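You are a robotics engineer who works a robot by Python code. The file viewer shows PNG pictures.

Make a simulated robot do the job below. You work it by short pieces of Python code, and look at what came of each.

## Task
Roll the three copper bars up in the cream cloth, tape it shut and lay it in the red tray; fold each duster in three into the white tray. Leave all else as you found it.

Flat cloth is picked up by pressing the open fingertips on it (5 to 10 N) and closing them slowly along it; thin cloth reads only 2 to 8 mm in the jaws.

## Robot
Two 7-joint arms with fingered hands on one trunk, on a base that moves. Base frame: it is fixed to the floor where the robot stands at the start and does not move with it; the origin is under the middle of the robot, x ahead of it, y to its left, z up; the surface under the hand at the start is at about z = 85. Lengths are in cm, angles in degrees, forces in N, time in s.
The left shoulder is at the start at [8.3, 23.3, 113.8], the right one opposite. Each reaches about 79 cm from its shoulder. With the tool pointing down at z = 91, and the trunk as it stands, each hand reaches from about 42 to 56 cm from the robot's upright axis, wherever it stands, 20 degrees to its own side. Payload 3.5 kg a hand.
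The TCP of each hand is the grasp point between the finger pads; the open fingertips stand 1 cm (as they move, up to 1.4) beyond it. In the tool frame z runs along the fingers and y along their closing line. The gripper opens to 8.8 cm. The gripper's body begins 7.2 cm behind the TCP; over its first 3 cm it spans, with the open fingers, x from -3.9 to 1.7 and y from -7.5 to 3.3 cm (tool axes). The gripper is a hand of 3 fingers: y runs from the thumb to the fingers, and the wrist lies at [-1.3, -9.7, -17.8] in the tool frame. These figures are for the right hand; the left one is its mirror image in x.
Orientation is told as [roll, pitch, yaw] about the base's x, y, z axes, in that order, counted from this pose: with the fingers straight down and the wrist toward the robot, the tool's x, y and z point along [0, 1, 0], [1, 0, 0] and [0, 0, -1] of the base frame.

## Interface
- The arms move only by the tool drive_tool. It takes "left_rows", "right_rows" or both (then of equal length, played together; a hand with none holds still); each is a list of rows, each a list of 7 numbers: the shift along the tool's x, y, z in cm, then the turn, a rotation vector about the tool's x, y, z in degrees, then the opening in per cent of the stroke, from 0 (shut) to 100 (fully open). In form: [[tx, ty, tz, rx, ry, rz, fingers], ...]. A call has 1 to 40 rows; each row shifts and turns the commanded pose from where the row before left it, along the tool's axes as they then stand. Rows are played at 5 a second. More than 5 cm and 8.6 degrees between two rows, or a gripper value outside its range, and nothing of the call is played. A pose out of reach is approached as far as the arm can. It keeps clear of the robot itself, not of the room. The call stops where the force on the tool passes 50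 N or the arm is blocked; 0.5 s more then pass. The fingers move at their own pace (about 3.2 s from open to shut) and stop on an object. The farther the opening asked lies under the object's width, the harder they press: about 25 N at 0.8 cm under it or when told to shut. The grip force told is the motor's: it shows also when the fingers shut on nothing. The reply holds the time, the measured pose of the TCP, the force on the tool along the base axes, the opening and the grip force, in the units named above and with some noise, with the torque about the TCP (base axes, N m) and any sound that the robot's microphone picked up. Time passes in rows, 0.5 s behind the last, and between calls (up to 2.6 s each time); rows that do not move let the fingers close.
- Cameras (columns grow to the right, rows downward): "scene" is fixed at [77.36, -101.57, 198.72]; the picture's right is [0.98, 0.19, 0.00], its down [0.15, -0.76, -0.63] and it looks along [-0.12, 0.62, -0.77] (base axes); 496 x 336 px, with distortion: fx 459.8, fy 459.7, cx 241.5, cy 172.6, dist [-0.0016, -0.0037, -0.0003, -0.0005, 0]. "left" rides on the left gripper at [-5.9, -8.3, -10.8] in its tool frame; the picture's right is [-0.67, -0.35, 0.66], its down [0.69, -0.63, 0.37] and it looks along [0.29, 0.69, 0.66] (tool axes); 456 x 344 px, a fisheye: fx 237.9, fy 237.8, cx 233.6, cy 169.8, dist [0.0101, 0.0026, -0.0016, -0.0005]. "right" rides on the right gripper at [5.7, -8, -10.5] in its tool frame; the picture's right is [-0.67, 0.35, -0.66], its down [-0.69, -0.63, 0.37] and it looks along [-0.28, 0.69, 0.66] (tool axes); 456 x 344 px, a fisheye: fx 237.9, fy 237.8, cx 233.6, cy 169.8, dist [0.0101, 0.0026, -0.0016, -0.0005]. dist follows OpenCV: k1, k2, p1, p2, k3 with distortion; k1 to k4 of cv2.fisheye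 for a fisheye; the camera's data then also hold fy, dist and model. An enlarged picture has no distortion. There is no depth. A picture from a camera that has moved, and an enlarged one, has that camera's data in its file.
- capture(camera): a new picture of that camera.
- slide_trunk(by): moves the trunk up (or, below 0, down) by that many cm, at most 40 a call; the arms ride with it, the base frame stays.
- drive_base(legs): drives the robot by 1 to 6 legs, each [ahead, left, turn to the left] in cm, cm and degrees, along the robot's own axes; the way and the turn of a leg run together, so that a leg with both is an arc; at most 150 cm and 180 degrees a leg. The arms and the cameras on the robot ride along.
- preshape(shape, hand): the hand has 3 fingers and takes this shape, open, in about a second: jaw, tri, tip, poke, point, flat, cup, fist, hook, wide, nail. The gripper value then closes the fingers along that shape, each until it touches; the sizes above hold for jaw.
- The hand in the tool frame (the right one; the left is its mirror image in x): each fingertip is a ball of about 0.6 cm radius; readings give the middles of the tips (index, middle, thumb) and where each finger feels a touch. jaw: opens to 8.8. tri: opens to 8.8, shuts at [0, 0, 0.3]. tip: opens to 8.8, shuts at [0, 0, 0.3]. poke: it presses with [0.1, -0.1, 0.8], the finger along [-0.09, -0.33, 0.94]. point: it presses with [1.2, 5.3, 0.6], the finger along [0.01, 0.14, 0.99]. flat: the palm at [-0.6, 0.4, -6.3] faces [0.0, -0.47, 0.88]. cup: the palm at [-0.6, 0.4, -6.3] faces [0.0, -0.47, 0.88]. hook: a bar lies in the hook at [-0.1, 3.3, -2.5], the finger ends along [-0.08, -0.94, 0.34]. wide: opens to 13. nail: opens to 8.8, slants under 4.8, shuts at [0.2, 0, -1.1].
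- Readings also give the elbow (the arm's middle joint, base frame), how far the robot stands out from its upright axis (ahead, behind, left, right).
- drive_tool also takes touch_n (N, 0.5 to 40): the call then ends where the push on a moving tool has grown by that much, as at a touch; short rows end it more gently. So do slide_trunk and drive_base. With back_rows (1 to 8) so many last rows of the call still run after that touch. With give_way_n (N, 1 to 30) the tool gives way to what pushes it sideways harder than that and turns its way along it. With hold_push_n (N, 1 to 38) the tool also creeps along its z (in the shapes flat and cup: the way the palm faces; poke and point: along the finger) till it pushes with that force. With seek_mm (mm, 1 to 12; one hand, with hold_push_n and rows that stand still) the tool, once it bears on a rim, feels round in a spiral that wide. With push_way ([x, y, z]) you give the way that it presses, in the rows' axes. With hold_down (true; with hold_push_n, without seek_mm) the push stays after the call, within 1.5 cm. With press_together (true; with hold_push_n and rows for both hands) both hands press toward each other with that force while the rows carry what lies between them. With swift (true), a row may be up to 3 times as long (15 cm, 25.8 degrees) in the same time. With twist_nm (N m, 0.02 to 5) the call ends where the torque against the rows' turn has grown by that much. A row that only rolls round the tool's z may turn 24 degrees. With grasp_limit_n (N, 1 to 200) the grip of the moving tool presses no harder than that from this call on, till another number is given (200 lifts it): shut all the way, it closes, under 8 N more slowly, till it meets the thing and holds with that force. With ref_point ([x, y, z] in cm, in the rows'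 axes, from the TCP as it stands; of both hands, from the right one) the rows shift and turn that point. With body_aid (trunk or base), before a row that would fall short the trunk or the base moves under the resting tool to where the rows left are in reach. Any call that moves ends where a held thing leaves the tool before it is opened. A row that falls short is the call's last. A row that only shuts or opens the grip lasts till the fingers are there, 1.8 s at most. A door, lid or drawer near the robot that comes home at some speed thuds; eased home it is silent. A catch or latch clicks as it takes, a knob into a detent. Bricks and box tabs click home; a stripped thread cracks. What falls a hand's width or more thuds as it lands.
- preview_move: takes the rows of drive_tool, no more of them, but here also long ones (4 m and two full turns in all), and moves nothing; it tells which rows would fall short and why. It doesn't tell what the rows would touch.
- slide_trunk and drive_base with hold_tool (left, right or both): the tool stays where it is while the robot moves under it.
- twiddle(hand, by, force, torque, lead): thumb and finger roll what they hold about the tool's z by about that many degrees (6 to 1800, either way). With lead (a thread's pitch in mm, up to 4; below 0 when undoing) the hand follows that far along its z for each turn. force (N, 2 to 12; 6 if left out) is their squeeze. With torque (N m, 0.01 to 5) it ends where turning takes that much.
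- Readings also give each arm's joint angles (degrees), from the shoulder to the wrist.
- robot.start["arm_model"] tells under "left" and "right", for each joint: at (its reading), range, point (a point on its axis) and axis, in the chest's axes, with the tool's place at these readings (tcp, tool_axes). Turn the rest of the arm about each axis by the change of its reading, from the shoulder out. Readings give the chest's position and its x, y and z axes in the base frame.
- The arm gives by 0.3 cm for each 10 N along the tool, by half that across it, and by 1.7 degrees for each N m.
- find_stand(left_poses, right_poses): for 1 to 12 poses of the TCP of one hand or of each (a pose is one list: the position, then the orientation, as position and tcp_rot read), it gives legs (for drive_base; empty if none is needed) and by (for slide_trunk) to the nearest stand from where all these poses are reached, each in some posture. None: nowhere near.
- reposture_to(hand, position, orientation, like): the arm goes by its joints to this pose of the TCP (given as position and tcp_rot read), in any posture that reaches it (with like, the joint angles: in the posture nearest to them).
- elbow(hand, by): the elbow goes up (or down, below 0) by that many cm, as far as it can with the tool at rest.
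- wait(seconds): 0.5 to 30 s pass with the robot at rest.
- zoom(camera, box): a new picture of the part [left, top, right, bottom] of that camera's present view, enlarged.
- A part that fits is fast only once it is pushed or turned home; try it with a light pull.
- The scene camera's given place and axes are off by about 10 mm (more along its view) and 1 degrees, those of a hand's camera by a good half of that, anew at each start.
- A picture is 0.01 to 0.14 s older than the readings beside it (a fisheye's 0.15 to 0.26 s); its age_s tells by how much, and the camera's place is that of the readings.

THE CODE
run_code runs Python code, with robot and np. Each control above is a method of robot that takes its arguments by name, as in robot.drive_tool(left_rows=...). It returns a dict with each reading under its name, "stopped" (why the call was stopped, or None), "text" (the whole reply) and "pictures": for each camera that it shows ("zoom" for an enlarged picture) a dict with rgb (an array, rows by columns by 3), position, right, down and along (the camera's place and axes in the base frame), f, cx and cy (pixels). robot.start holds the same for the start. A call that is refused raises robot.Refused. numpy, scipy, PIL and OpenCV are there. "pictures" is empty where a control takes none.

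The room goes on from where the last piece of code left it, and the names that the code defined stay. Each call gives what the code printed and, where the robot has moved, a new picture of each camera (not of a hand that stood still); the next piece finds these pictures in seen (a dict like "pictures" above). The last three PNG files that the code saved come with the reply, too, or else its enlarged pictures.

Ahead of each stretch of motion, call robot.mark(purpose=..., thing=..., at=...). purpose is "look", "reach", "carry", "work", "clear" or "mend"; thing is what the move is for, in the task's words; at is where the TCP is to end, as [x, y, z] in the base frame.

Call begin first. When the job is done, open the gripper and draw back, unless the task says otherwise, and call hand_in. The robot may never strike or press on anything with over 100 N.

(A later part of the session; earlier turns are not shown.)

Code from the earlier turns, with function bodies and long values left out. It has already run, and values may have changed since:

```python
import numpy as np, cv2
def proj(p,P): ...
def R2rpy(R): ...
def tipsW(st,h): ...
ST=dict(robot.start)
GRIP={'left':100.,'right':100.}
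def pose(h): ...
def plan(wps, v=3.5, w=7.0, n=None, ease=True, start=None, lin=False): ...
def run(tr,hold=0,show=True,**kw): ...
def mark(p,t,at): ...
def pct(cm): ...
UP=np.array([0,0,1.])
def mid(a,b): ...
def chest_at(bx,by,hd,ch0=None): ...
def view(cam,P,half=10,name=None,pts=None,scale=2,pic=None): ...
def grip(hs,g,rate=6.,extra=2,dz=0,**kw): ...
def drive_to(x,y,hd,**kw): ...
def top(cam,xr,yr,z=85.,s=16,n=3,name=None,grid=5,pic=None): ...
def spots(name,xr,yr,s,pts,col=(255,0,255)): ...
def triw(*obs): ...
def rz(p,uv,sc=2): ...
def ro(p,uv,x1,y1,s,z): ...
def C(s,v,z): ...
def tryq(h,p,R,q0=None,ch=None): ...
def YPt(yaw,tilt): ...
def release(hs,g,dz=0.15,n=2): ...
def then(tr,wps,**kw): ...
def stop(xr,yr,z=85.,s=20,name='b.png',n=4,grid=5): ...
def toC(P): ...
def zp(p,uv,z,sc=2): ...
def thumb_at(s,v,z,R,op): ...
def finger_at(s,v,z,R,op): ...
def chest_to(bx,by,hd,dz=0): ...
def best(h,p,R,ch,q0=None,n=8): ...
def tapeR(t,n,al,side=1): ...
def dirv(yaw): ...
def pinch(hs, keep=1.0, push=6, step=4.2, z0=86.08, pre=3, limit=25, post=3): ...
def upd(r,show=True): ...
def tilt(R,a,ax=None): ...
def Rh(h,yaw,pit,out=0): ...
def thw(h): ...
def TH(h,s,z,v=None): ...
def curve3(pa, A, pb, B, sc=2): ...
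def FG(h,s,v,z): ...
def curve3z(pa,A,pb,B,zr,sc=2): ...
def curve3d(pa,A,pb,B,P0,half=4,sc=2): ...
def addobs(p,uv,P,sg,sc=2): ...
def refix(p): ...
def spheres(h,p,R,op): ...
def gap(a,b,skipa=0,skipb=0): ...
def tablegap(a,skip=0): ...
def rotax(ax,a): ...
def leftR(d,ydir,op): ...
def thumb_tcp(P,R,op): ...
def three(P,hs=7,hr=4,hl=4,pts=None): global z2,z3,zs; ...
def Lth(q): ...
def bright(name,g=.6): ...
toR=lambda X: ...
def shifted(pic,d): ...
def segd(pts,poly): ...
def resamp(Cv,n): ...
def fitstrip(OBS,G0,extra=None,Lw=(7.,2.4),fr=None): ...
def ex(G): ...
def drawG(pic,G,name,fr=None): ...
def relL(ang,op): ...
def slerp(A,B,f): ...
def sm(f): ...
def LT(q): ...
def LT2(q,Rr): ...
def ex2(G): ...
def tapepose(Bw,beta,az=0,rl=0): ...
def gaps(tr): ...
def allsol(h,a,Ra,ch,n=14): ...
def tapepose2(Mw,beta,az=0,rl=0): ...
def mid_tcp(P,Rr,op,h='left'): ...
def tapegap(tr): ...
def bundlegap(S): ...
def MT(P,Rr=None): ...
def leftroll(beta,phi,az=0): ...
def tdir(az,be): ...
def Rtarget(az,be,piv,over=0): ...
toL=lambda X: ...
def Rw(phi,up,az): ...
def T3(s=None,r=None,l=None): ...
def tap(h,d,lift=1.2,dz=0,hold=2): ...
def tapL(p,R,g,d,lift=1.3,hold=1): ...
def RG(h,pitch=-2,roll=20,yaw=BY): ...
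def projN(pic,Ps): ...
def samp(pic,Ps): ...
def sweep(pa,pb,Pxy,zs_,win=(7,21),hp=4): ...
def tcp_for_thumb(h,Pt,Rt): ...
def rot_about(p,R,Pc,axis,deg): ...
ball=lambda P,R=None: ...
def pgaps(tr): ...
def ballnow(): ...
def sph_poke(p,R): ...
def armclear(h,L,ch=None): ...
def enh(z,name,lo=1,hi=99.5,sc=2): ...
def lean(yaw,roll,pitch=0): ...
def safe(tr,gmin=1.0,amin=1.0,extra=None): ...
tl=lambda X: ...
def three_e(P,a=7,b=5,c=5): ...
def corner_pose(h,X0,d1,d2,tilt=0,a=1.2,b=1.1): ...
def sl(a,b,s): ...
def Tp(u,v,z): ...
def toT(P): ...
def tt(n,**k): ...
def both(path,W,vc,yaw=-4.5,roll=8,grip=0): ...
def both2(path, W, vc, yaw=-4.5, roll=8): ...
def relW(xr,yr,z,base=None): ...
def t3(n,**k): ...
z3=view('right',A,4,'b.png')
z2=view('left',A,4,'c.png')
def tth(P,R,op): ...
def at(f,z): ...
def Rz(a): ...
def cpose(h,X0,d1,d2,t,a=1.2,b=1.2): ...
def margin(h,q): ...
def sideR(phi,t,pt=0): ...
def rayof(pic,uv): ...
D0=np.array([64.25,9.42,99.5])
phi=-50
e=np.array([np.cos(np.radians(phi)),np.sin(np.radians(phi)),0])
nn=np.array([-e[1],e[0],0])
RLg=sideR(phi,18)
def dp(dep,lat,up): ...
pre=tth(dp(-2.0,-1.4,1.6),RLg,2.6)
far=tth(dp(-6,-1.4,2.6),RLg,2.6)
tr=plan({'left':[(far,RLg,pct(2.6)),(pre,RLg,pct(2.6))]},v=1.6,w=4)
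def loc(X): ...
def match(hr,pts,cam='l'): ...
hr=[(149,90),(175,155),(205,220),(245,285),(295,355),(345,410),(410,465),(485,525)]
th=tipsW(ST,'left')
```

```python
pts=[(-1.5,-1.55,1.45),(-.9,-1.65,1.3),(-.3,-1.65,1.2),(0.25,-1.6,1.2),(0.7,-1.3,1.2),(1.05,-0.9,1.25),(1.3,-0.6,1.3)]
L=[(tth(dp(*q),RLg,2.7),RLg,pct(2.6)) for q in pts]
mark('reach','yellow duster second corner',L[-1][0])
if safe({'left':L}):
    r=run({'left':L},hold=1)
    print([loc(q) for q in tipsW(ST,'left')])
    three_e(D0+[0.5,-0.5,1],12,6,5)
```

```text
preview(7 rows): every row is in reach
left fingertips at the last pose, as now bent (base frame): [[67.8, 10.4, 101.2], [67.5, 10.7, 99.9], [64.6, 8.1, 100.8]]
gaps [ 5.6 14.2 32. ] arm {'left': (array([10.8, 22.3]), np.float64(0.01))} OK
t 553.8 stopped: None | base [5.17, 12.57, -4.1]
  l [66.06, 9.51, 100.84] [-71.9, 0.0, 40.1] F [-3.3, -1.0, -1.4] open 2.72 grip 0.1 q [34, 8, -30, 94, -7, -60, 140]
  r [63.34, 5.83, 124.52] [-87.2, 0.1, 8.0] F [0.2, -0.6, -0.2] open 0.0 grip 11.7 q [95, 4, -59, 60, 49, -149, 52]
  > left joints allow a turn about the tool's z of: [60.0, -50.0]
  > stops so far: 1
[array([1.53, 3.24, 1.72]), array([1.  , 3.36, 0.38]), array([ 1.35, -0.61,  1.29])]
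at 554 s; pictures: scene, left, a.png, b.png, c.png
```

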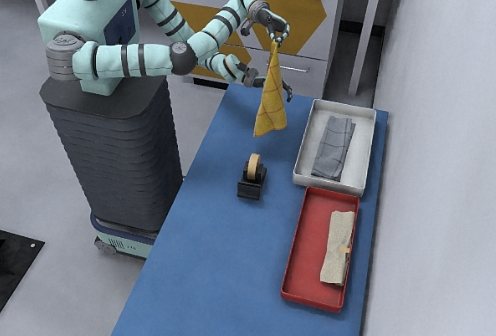

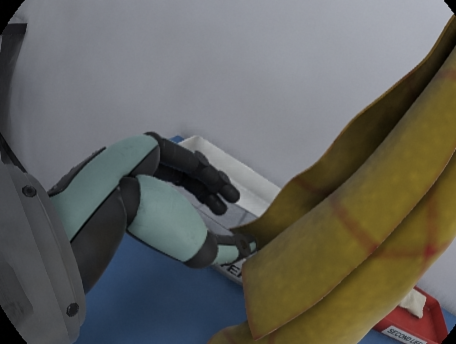

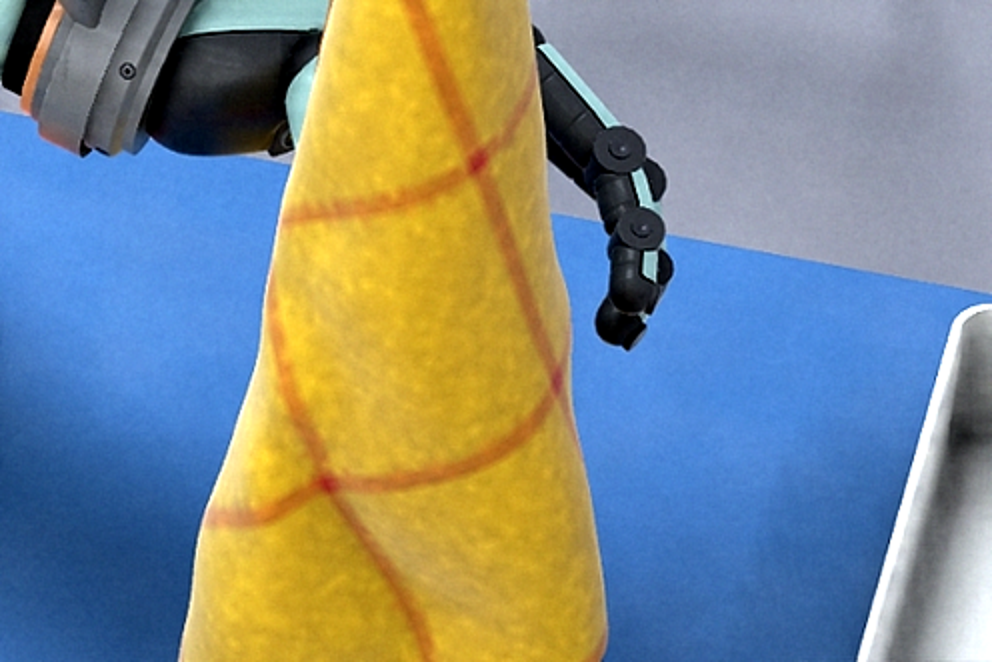

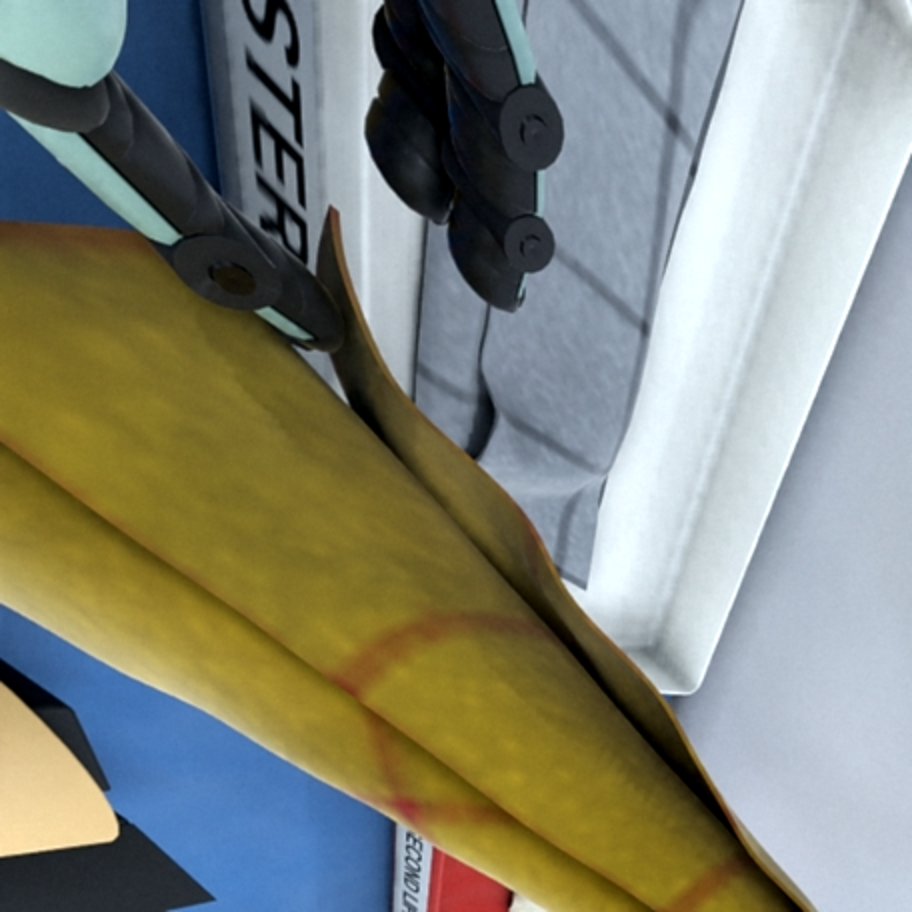

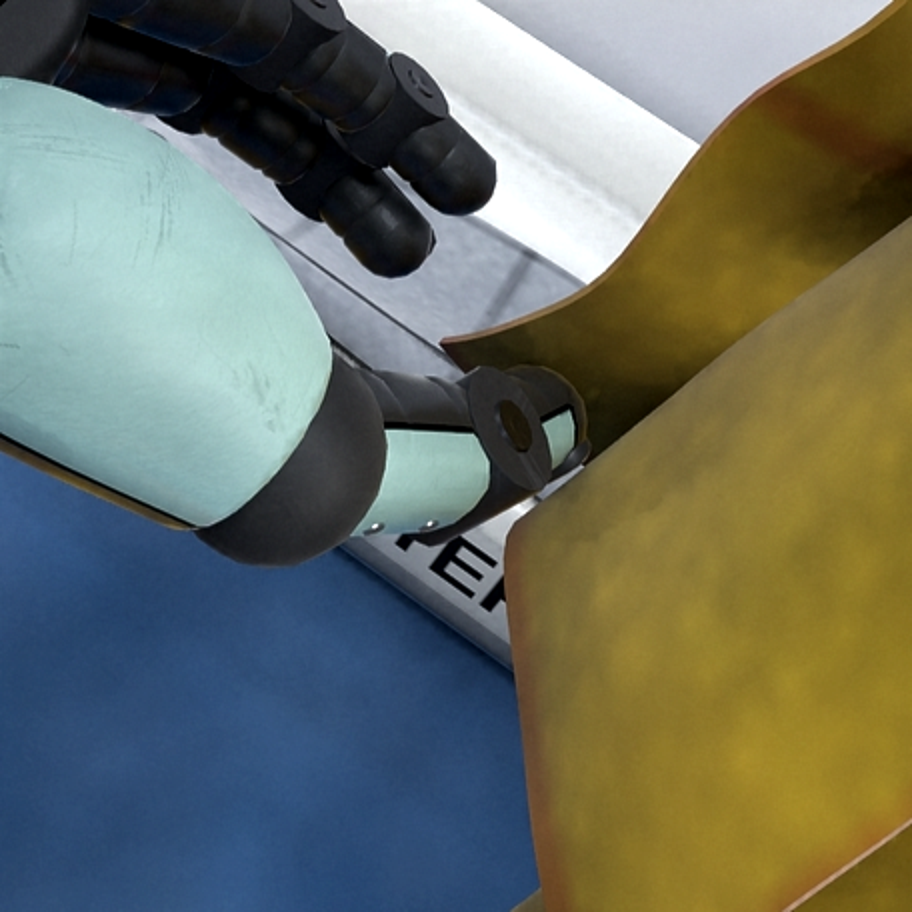

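```python
X,er=T3(r=(333,206),l=(440,340)); print(loc(X),er)
match([(333,206),(345,265),(375,345),(415,405),(470,455),(525,515)],[(520,318),(600,275),(680,165)])
print([2*np.array(proj(z3,q)) for q in tipsW(ST,'left')])
```

```text
[1.51 1.63 0.24] [0.11 0.11]
(520, 318) [354. 289.] [1.3  0.54 1.98] [0. 0.]
(600, 275) [395. 375.] [ 1.15 -0.23  3.65] [0. 0.]
(680, 165) [470. 455.] [ 0.96 -0.38  5.54] [0. 0.]
[array([463.81, 244.73]), array([386.88, 134.72]), array([266.16, 277.16])]
at 554 s; pictures: none, as the robot has not moved
```

```python
match([(329,206),(320,250),(316,290),(325,340),(338,375),(352,408)],[(452,357),(465,372),(588,448)]);
```

```text
(452, 357) [329. 206.] [ 1.96  1.72 -0.28] [0.05 0.05]
(465, 372) [329. 208.] [ 2.47  1.86 -0.83] [0. 0.]
(588, 448) [324. 332.] [ 3.33 -0.08 -0.02] [0.01 0.01]
at 554 s; pictures: none, as the robot has not moved
```

```python
L=[]
for k,(ph,o) in enumerate([(-54,2.7),(-59,2.7),(-64,2.7),(-69,2.6),(-73,2.3),(-76,1.9),(-77,1.4),(-77,.9),(-77,.4),(-77,0),(-77,0),(-77,0),(-77,0)]):
    R_=sideR(ph,18); s=min(1,(k+1)/6)
    L.append((tth(dp(1.3+0.15*s,-0.6-0.05*s,1.3+0.25*s),R_,o),R_,pct(o)))
mark('reach','yellow duster second corner',L[-1][0])
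if safe({'left':L}):
    r=run({'left':L},grasp_limit_n=12)
    if r['stopped'] and 'left the tool' in r['stopped']:
        r=robot.drive_tool(left_rows=[[0]*7]*3); upd(r)
    GRIP['left']=0.0
    print(r['left_fingertips'],np.linalg.norm(pose('left')[0]-pose('right')[0]))
    three_e(D0+[0.5,-0.5,1],12,6,5)
```

```text
preview(13 rows): every row is in reach
left fingertips at the last pose, as now bent (base frame): [[67.3, 8.3, 101.5], [67.2, 8.8, 100.2], [63.4, 7.7, 101.1]]
gaps [ 4.8 14.4 32. ] arm {'left': (array([10.9, 20. ]), np.float64(0.01))} OK
t 557.2 stopped: None | base [5.17, 12.57, -4.1]
  l [65.33, 8.38, 101.16] [-71.8, 0.1, 13.0] F [-0.9, -0.2, -3.5] open 0.0 grip 11.6 q [45, 30, -43, 91, 24, -33, 123]
  r [63.35, 5.88, 124.52] [-87.2, 0.1, 8.0] F [1.7, 1.0, -0.6] open 0.0 grip 12.3 q [95, 4, -59, 60, 49, -149, 52]
  > left joints allow a turn about the tool's z of: [110.0, -120.0]
  > stops so far: 1
[[-0.96, 0.05, 0.26], [0.86, -0.02, 0.41], [-0.08, -0.48, 0.37]] 23.576683396949623
at 558 s; pictures: scene, left, a.png, b.png, c.png
```

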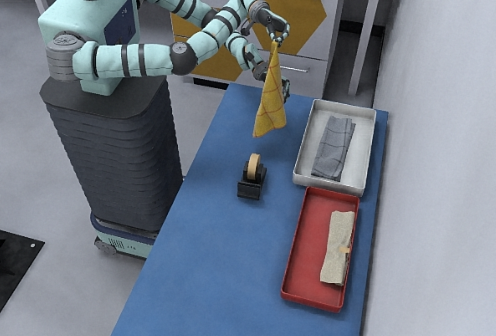

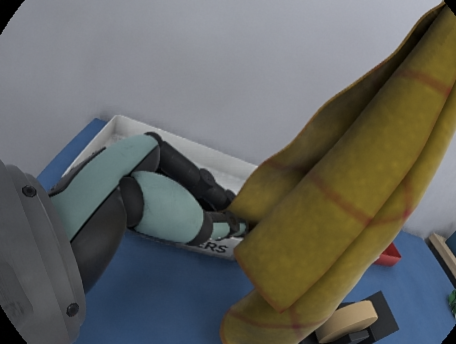

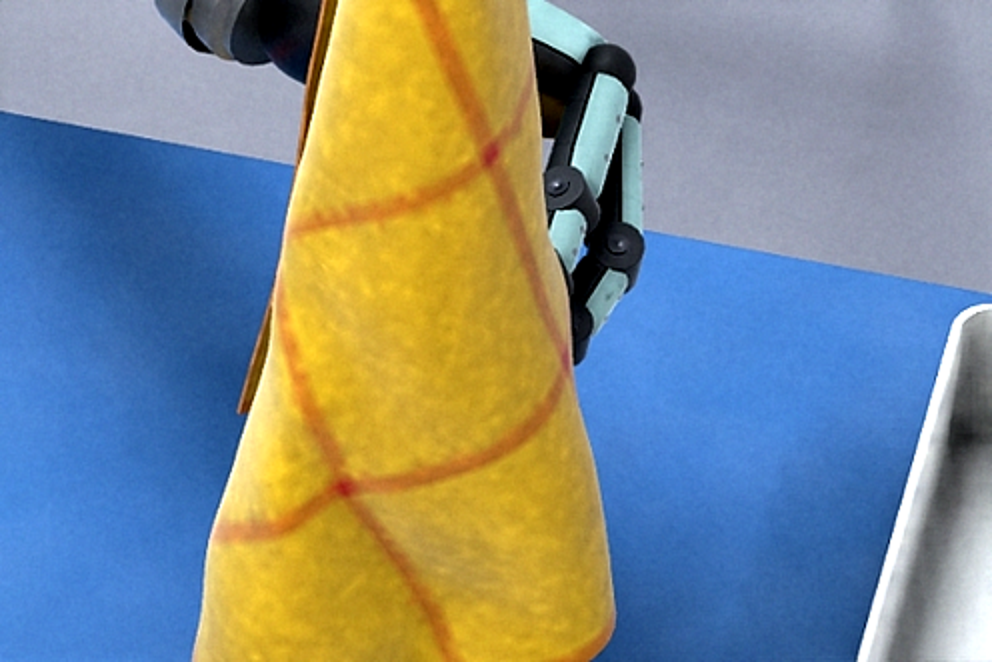

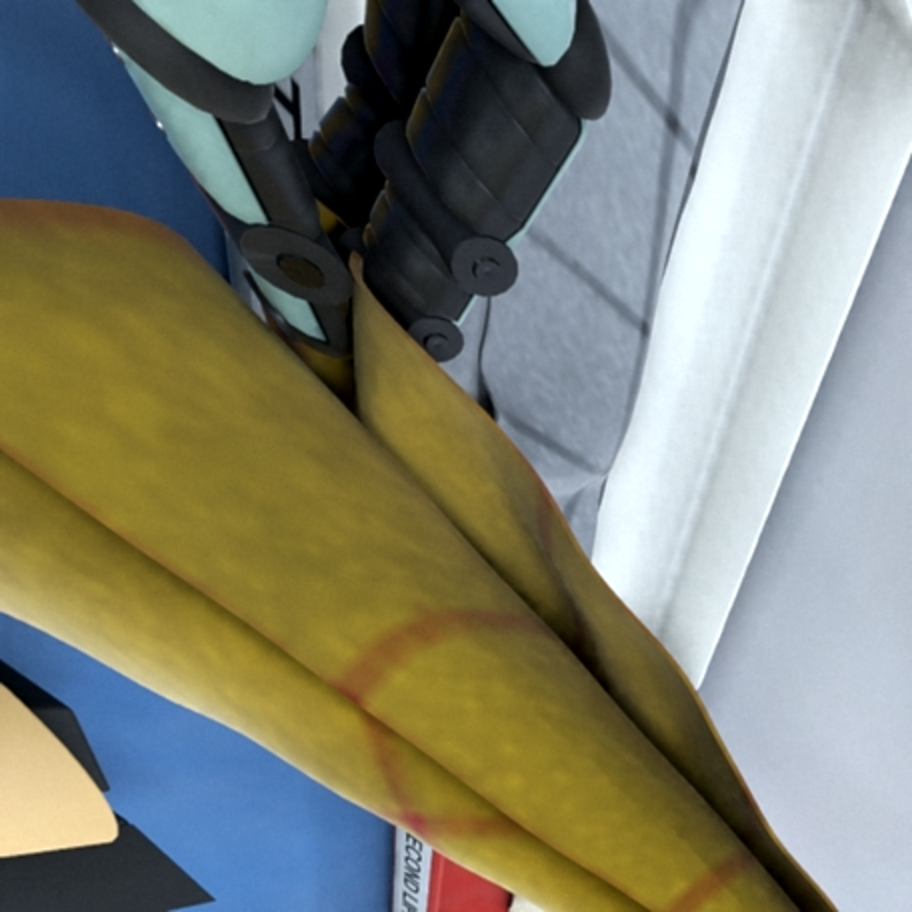

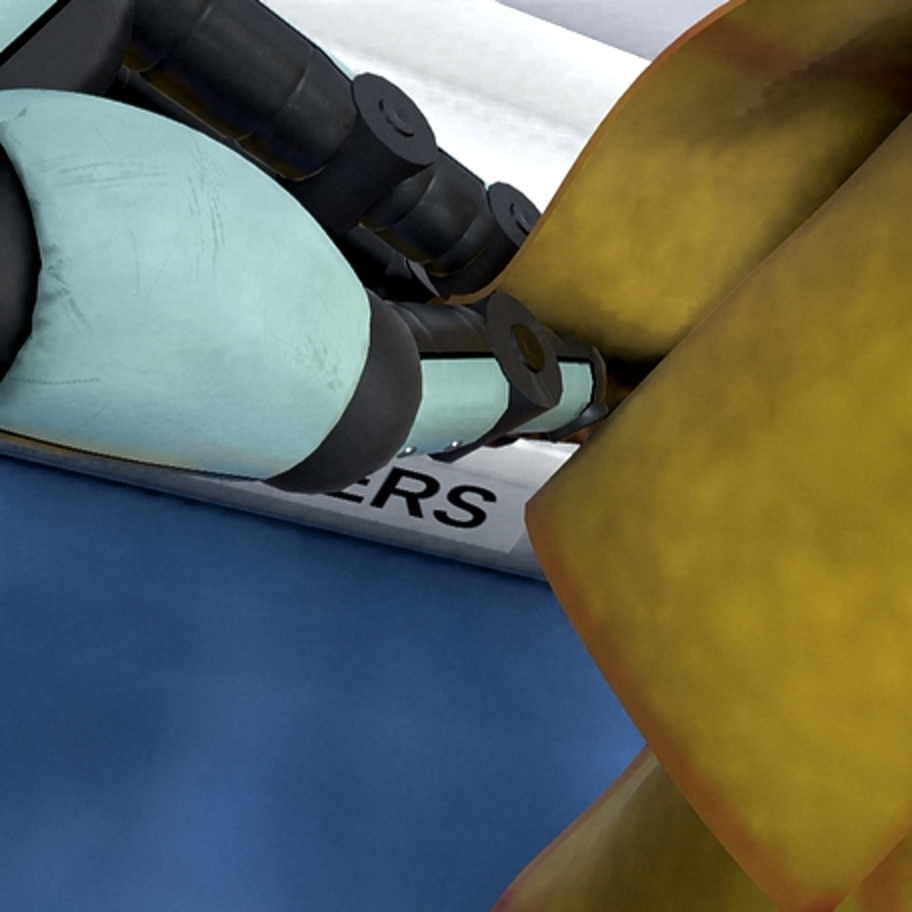

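```python
pl,Rl=pose('left'); p,R=pose('right')
W=24.0
PL1=relW(65,W/2-2,120); PR1=relW(65,-W/2-2,120)
RL1=lean(-4.1,-8,-15); RR1=lean(-4.1,8,-15)
def spread(ptop,Rtop,pbot,Rbot,Ptop,Rt1,Pbot,Rb1,slack=0.6):
    d0=pbot-ptop; r0=np.linalg.norm(d0); d0=d0/r0; d1=Pbot-Ptop; r1=np.linalg.norm(d1); d1=d1/r1
    wt=[];wb=[]
    for s in (0.15,0.35,0.55,0.75,1.0):
        T_=ptop+(Ptop-ptop)*s
        rad=min(r0,r1)-slack if s<0.7 else (r1-slack/2 if s<1 else r1)
        wt.append((T_,slerp(Rtop,Rt1,s),0)); wb.append((T_+rad*sl(d0,d1,s),slerp(Rbot,Rb1,s),0))
    return wt,wb
wr,wl=spread(p,R,pl,Rl,PR1,RR1,PL1,RL1)
tr=plan({'left':wl,'right':wr},v=1.6,w=4.5)
print(np.round([np.linalg.norm(a_[0]-b_[0]) for a_,b_ in zip(tr['left'],tr['right'])],1))
mark('work','yellow duster: spread by two corners',PL1)
if safe(tr):
    r=run(tr,hold=5)
    M=(PL1+PR1)/2-[0,0,14]
    three_e(M,28,18,18)
```

```text
[23.5 23.3 23.1 23.  22.9 22.9 22.9 23.  23.  23.  22.9 23.  23.  23.2 23.5 23.6 23.7 23.7 23.8 23.9 23.9 24.  24. ]
preview(23 rows): every row is in reach
left fingertips at the last pose, as now bent (base frame): [[70.9, 17.3, 119.8], [70.7, 18.9, 119.4], [70.2, 18.0, 119.6]]
right fingertips at the last pose, as now bent (base frame): [[69.4, -5.5, 119.8], [68.7, -7.0, 119.5], [68.7, -6.0, 119.6]]
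gaps [ 4.6 14.7 32.2] arm {'left': (array([14. , 20.6]), np.float64(0.01)), 'right': (array([24.9, 25.1]), np.float64(0.01))} OK
t 564.6 stopped: None | base [5.17, 12.57, -4.1]
  l [70.68, 17.85, 120.05] [-8.4, -15.2, -2.2] F [-0.9, -0.3, -1.5] open 0.0 grip 12.0 q [96, 49, -67, 83, 79, -78, 87]
  r [68.94, -6.14, 119.99] [8.4, -14.8, -6.4] F [-1.0, 1.5, 0.5] open 0.0 grip 12.1 q [71, 28, -16, 84, 62, -109, 71]
  > left joints allow a turn about the tool's z of: [90.0, -80.0]
  > right joints allow a turn about the tool's z of: [90.0, -90.0]
  > stops so far: 1
at 565 s; pictures: scene, right, left, a.png, b.png, c.png
```

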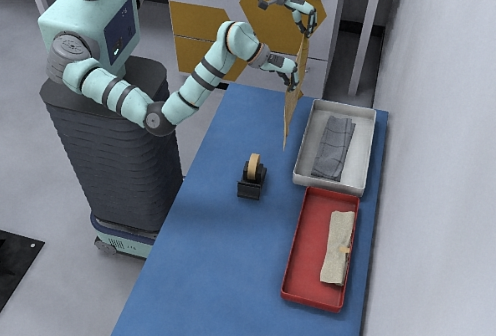

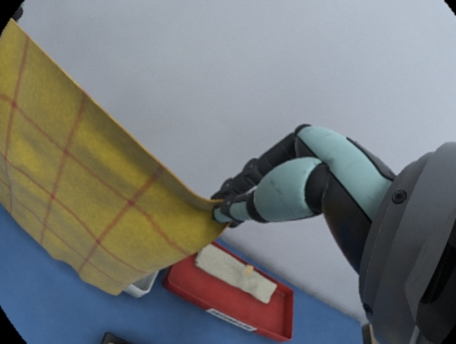

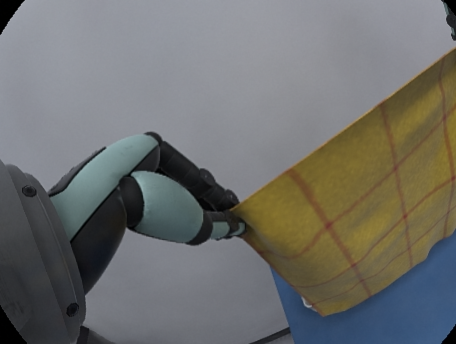

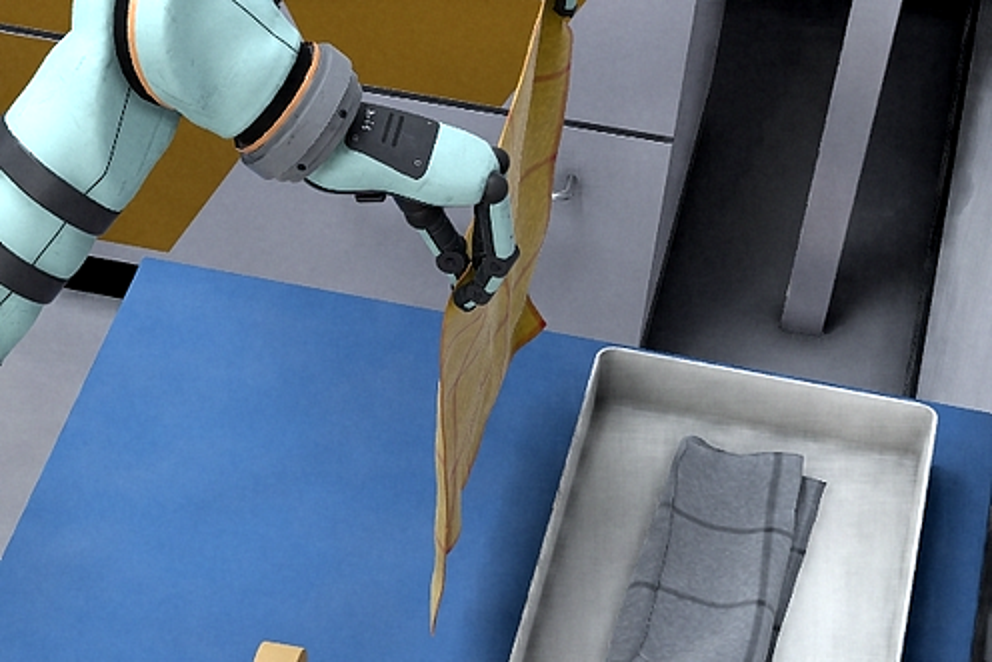

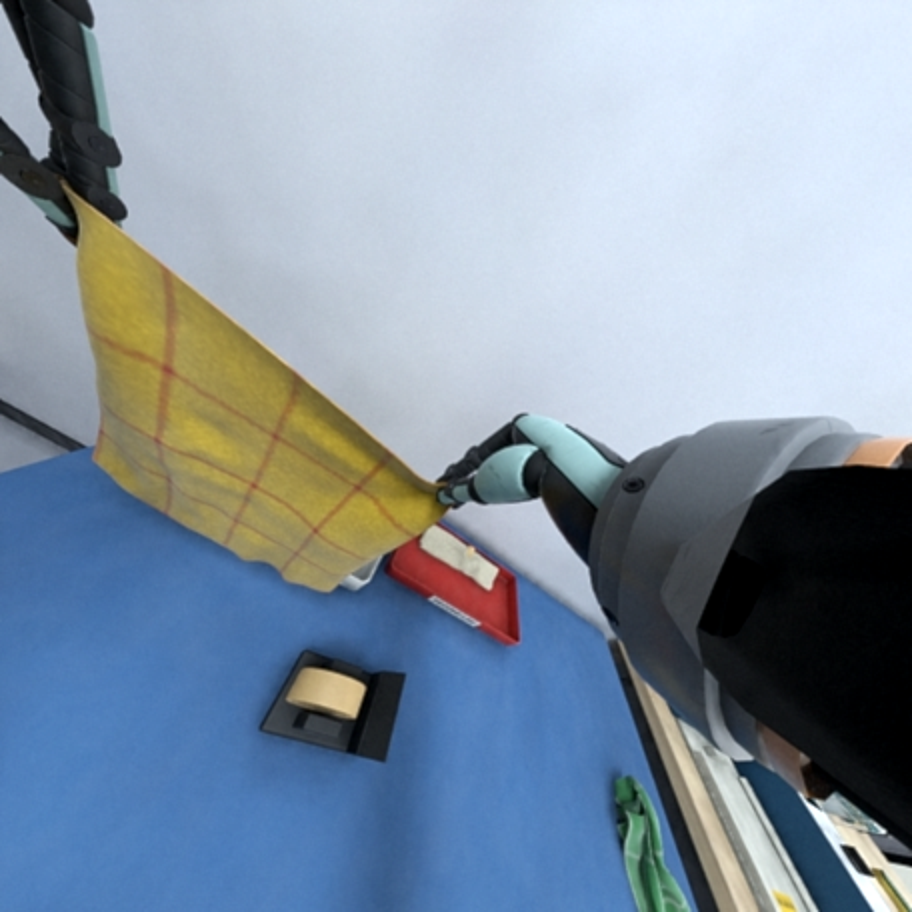

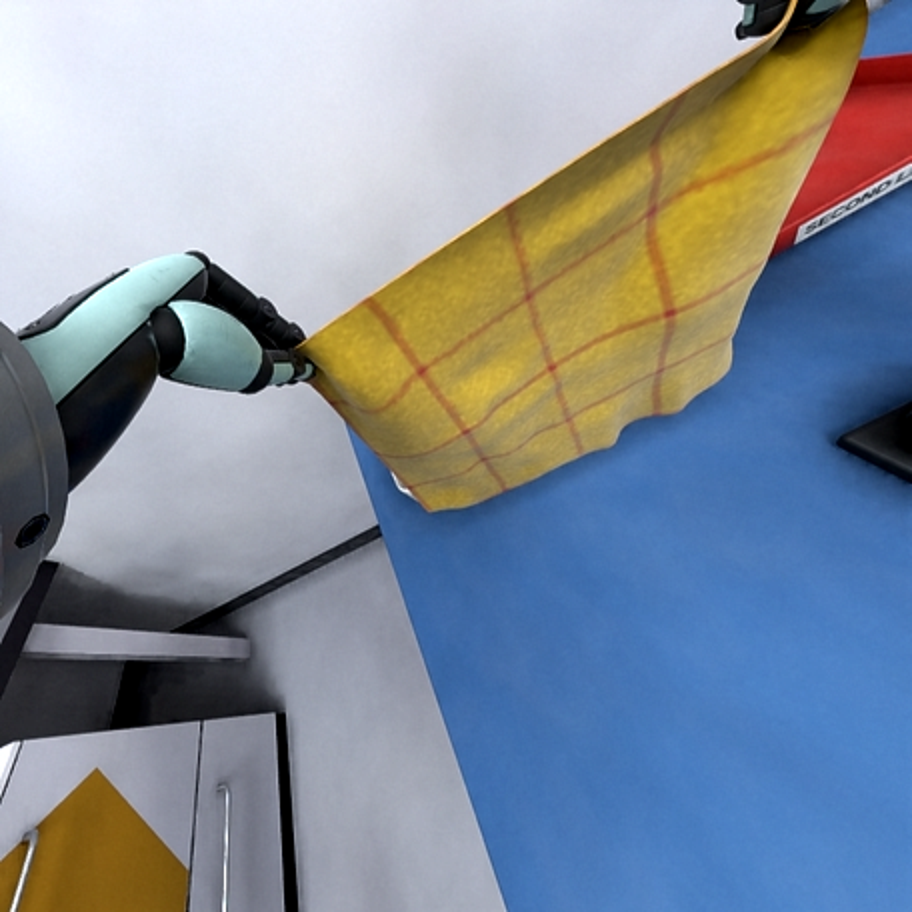

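```python
G={}
G['11']=tt('g11',r=(168,370),l=(421,371)); G['12']=tt('g12',r=(276,436),l=(530,297)); G['13']=tt('g13',r=(358,488),l=(653,211))
G['21']=tt('g21',r=(159,441),l=(465,432));G['22']=tt('g22',r=(254,485),l=(551,368)); G['23']=tt('g23',r=(315,530),l=(670,313))
G['31']=tt('g31',r=(166,477),l=(484,460));G['32']=tt('g32',r=(236,520),l=(569,419)); G['33']=tt('g33',r=(298,553),l=(660,368))
tt('t1',r=(164,264),l=(368,298));tt('t2',r=(297,373),l=(511,204));tt('t3',r=(386,458),l=(682,92))
tt('b1',r=(166,513),l=(505,492));tt('b2',r=(224,546),l=(582,455));tt('b3',r=(281,573),l=(657,416))
tt('BL',s=(546,325),r=(94,457),l=(428,511)); tt('BR',s=(433,635),r=(331,592),l=(731,365))
print(toT(pose('left')[0]),toT(pose('right')[0]))
for a_,b_ in [('11','12'),('12','13'),('12','22'),('22','32'),('13','23'),('11','21')]: print(a_,b_,np.linalg.norm(G[a_]-G[b_]).round(2))
mark('carry','yellow duster',Tp(-1.5,12,120))
r=drive_to(18.5,13.2,-4.5)
print(toT(pose('left')[0]),toT(pose('right')[0]))
```

```text
g11 [-15.8   5.6 114.6] [0.01 0.01]
g12 [-15.4  -1.4 114.5] [0.06 0.06]
g13 [-15.   -8.3 114.4] [0. 0.]
g21 [-16.4   5.9 107.4] [0.03 0.03]
g22 [-15.5  -1.  107.5] [0.04 0.04]
g23 [-16.3  -7.6 107.7] [0.03 0.03]
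g31 [-16.    6.3 101.4] [0.08 0.08]
g32 [-16.   -0.6 100.9] [0.04 0.04]
g33 [-15.9  -7.4 100.9] [0.01 0.01]
t1 [-15.9   5.3 121.4] [0.02 0.02]
t2 [-15.8  -1.8 120.8] [0.04 0.04]
t3 [-15.9  -8.7 120. ] [0.25 0.25]
b1 [-15.9   6.8  93.3] [0.11 0.11]
b2 [-16.4  -0.3  94.5] [0.02 0.02]
b3 [-15.8  -7.   93.3] [0.08 0.08]
BL [-14.5  14.9  93.4] [0.45 0.9  0.55]
BR [-15.2 -13.7  93.5] [0.03 0.04 0.03]
[-15.17  10.29 120.05] [-15.03 -13.76 119.99]
11 12 7.02
12 13 6.92
12 22 7.04
22 32 6.62
13 23 6.84
11 21 7.22
t 566.9 stopped: None | base [18.08, 12.66, -4.5]
  l [84.23, 18.11, 120.01] [-8.4, -15.1, -2.6] F [-1.7, -1.2, -0.7] open 0.0 grip 12.2 q [96, 49, -67, 83, 79, -78, 88]
  r [82.34, -5.86, 119.97] [8.3, -14.8, -6.7] F [-0.7, 1.6, -1.9] open 0.0 grip 11.9 q [71, 28, -16, 84, 62, -109, 71]
  > stops so far: 1
[ -1.69  11.61 120.01] [ -1.69 -12.43 119.97]
at 567 s; pictures: scene, right, left
```

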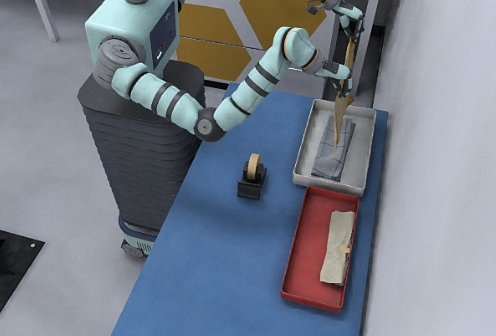

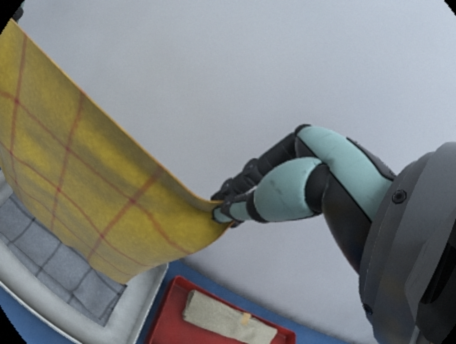

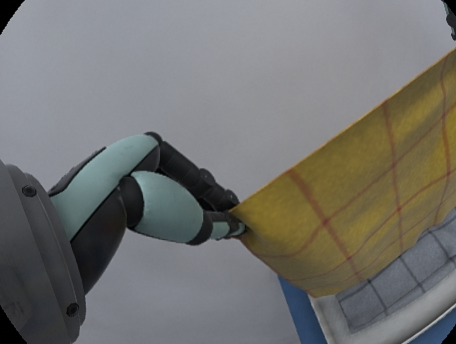

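```python
W=24.0; vc=-0.9
path=[(2.8,117,-15,0,0),(5.7,113.7,-16,0,0),(5.4,112.4,-16,0,0),(2.3,111.3,-15,0,0),(-0.5,110.0,-14,0,0),(-1.9,108.8,-13,0,0)]
tr=plan(both2(path,W,vc),v=1.0,w=3)
mark('work','fold yellow duster in three',Tp(-1.9,vc+W/2,108.8))
if safe(tr):
    r=run(tr)
    print(toT(pose('left')[0]),toT(pose('right')[0]))
    three_e(Tp(0,0,92),20,17,17)
    zs=view('scene',Tp(0,-3,88),19,'a.png')
```

```text
preview(21 rows): every row is in reach
left fingertips at the last pose, as now bent (base frame): [[84.2, 17.1, 108.5], [83.9, 18.6, 108.3], [83.6, 17.7, 108.4]]
right fingertips at the last pose, as now bent (base frame): [[82.5, -5.7, 108.6], [82.0, -7.3, 108.3], [81.8, -6.2, 108.5]]
gaps [10.2 22.8 22.8] arm {'left': (array([32.6, 28.2]), np.float64(0.02)), 'right': (array([18.4, 13.2]), np.float64(0.02))} OK
t 571.6 stopped: None | base [18.05, 12.67, -4.5]
  l [83.9, 17.59, 108.79] [-8.1, -13.2, -2.5] F [0.8, -1.7, -1.1] open 0.0 grip 12.2 q [86, 46, -70, 86, 67, -72, 93]
  r [82.01, -6.33, 108.82] [8.2, -12.9, -6.3] F [-0.2, 0.9, -1.3] open 0.0 grip 12.2 q [58, 27, -19, 87, 54, -97, 67]
  > left joints allow a turn about the tool's z of: [100.0, -90.0]
  > right joints allow a turn about the tool's z of: [100.0, -100.0]
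  > stops so far: 1
[ -1.97  11.07 108.79] [ -1.98 -12.93 108.82]
at 572 s; pictures: scene, right, left, b.png, c.png, a.png
```

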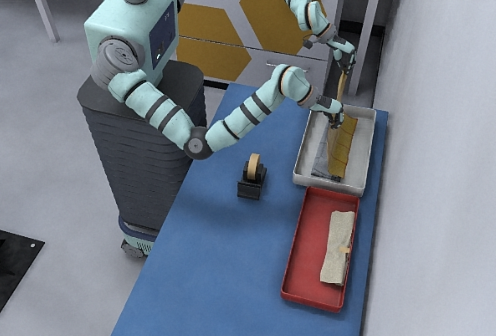

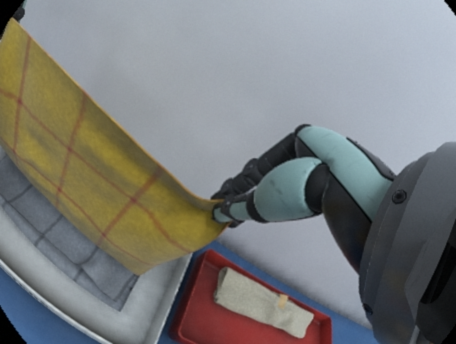

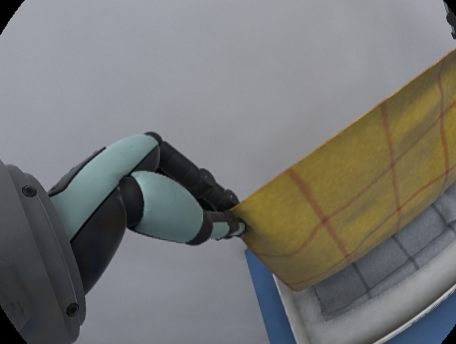

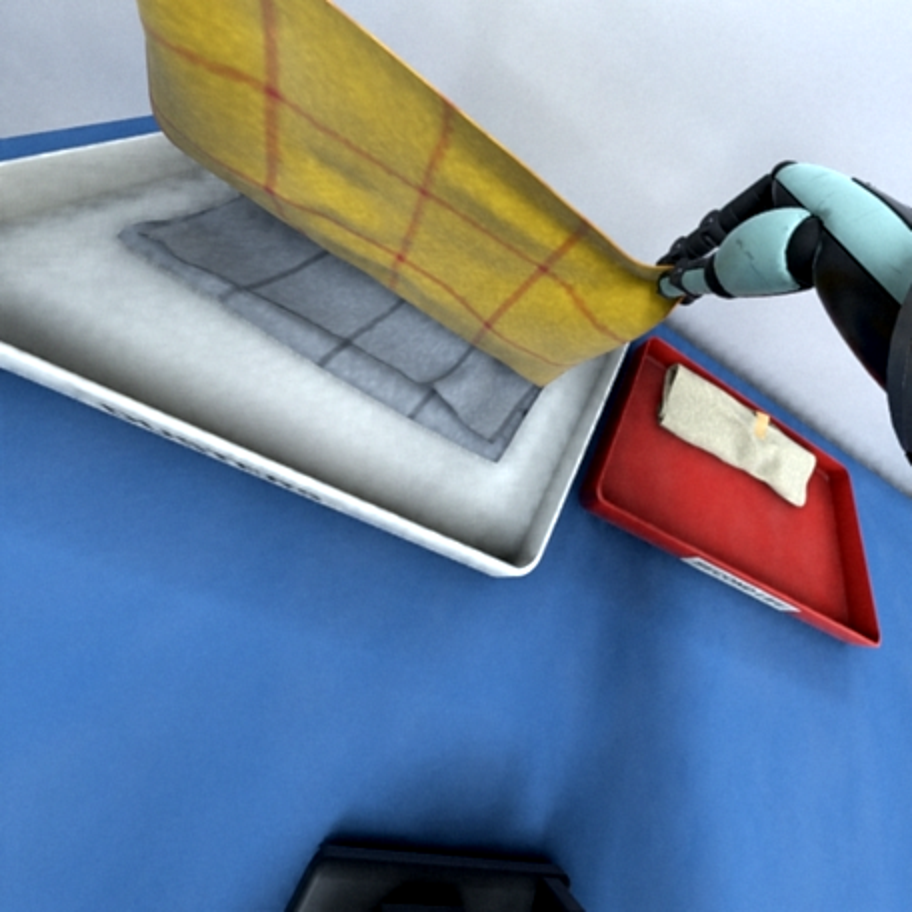

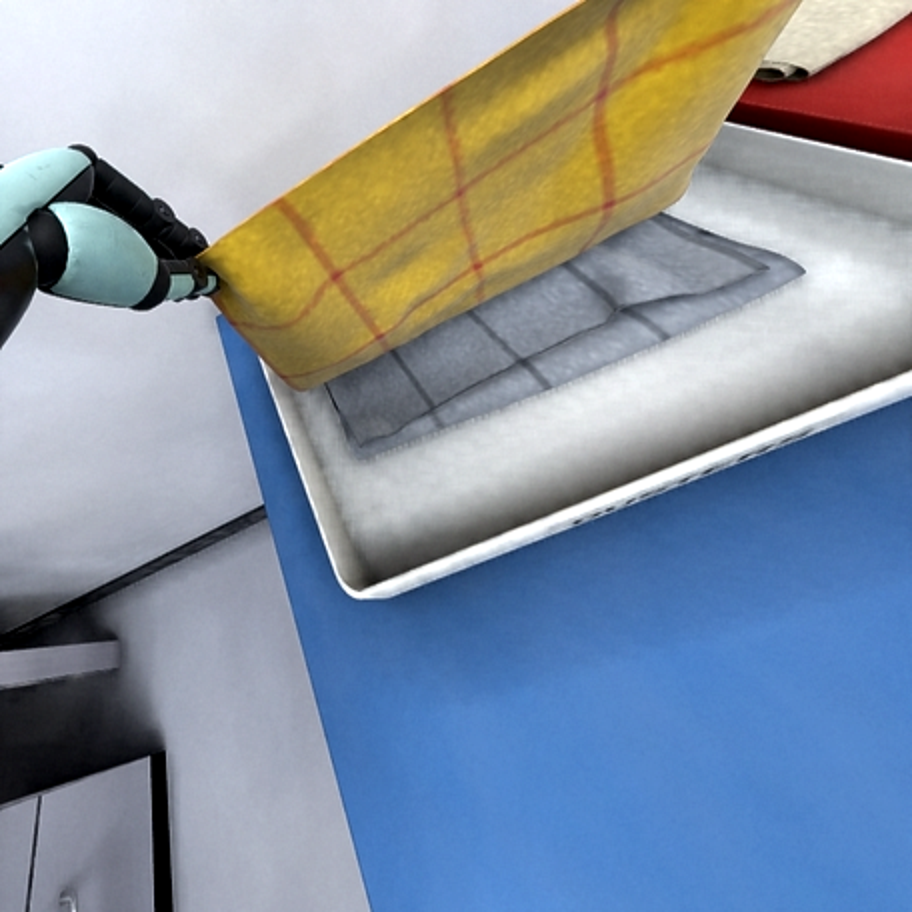

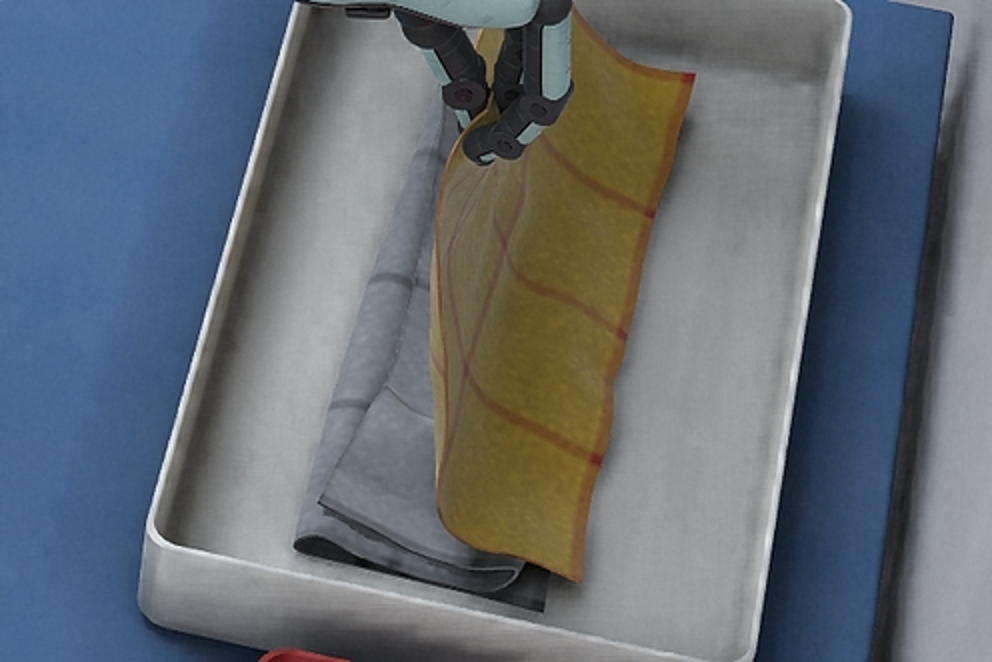

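```python
for uv in [(695,73),(655,215),(626,337),(601,463),(580,583)]: print(uv,np.round(toT(zp(zs,uv,86.3)),1))
tt('g11',r=(271,93),l=(335,276)); tt('g12',r=(425,191),l=(460,193)); tt('g13',r=(544,269),l=(601,95))
tt('g21',r=(270,191),l=(381,338)); tt('g22',r=(401,259),l=(477,267)); tt('g23',r=(486,325),l=(609,204))
tt('grey NR',r=(497,461),l=(805,271)); tt('grey NL',r=(119,235),l=(358,461))
```

```text
(695, 73) [ 5.4 15.3 86.3]
(655, 215) [ 4.9  6.7 86.3]
(626, 337) [ 4.7 -0.2 86.3]
(601, 463) [ 4.7 -6.9 86.3]
(580, 583) [  4.7 -13.   86.3]
g11 [ -2.2   6.5 103.4] [0.03 0.03]
g12 [ -1.9  -0.6 103.2] [0.06 0.06]
g13 [ -1.6  -7.6 103. ] [0.02 0.02]
g21 [-2.5  6.8 96.2] [0.07 0.07]
g22 [-1.7 -0.3 96. ] [0.02 0.02]
g23 [-2.6 -6.8 96.4] [0.01 0.01]
grey NR [ -5.8 -13.7  86.2] [0.04 0.04]
grey NL [-4.4 14.2 85.8] [0.1 0.1]
at 572 s; pictures: none, as the robot has not moved
```

```python
vc=-0.2
path=[(-3.3,106.8,-12,0,0),(-3.9,105.2,-12,0,0),(-3.3,104.0,-12,0,0),(1,100.2,-14,0,0),(5.5,96.3,-16,0,0)]
tr=plan(both2(path,W,vc),v=1.0,w=3)
mark('work','fold yellow duster in three',Tp(5.5,vc+W/2,96.3))
if safe(tr):
    r=run(tr)
    print(toT(pose('left')[0]),toT(pose('right')[0]))
    three_e(Tp(0,0,88),20,14,14)
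    zs=view('scene',Tp(0,-3,88),19,'a.png')
```

```text
preview(19 rows): every row is in reach
left fingertips at the last pose, as now bent (base frame): [[91.7, 17.2, 96.0], [91.4, 18.7, 95.8], [91.1, 17.8, 95.9]]
right fingertips at the last pose, as now bent (base frame): [[90.0, -5.6, 96.1], [89.5, -7.2, 95.8], [89.4, -6.1, 96.0]]
gaps [10.2 10.3 10.3] arm {'left': (array([19.7, 14.9]), np.float64(0.02)), 'right': (array([15.5,  8.8]), np.float64(0.02))} OK
t 576.2 stopped: None | base [18.05, 12.67, -4.5]
  l [91.43, 17.69, 96.29] [-8.3, -15.5, -2.2] F [-0.4, 0.2, -0.8] open 0.0 grip 12.0 q [78, 30, -74, 54, 52, -46, 79]
  r [89.49, -6.21, 96.33] [8.6, -15.8, -7.2] F [0.5, 1.4, 0.6] open 0.0 grip 11.6 q [60, 21, -28, 56, 35, -58, 53]
  > left joints allow a turn about the tool's z of: [20.0, -50.0]
  > right joints allow a turn about the tool's z of: [50.0, -50.0]
  > stops so far: 1
[ 5.52 11.76 96.29] [  5.47 -12.22  96.33]
at 576 s; pictures: scene, right, left, b.png, c.png, a.png
```

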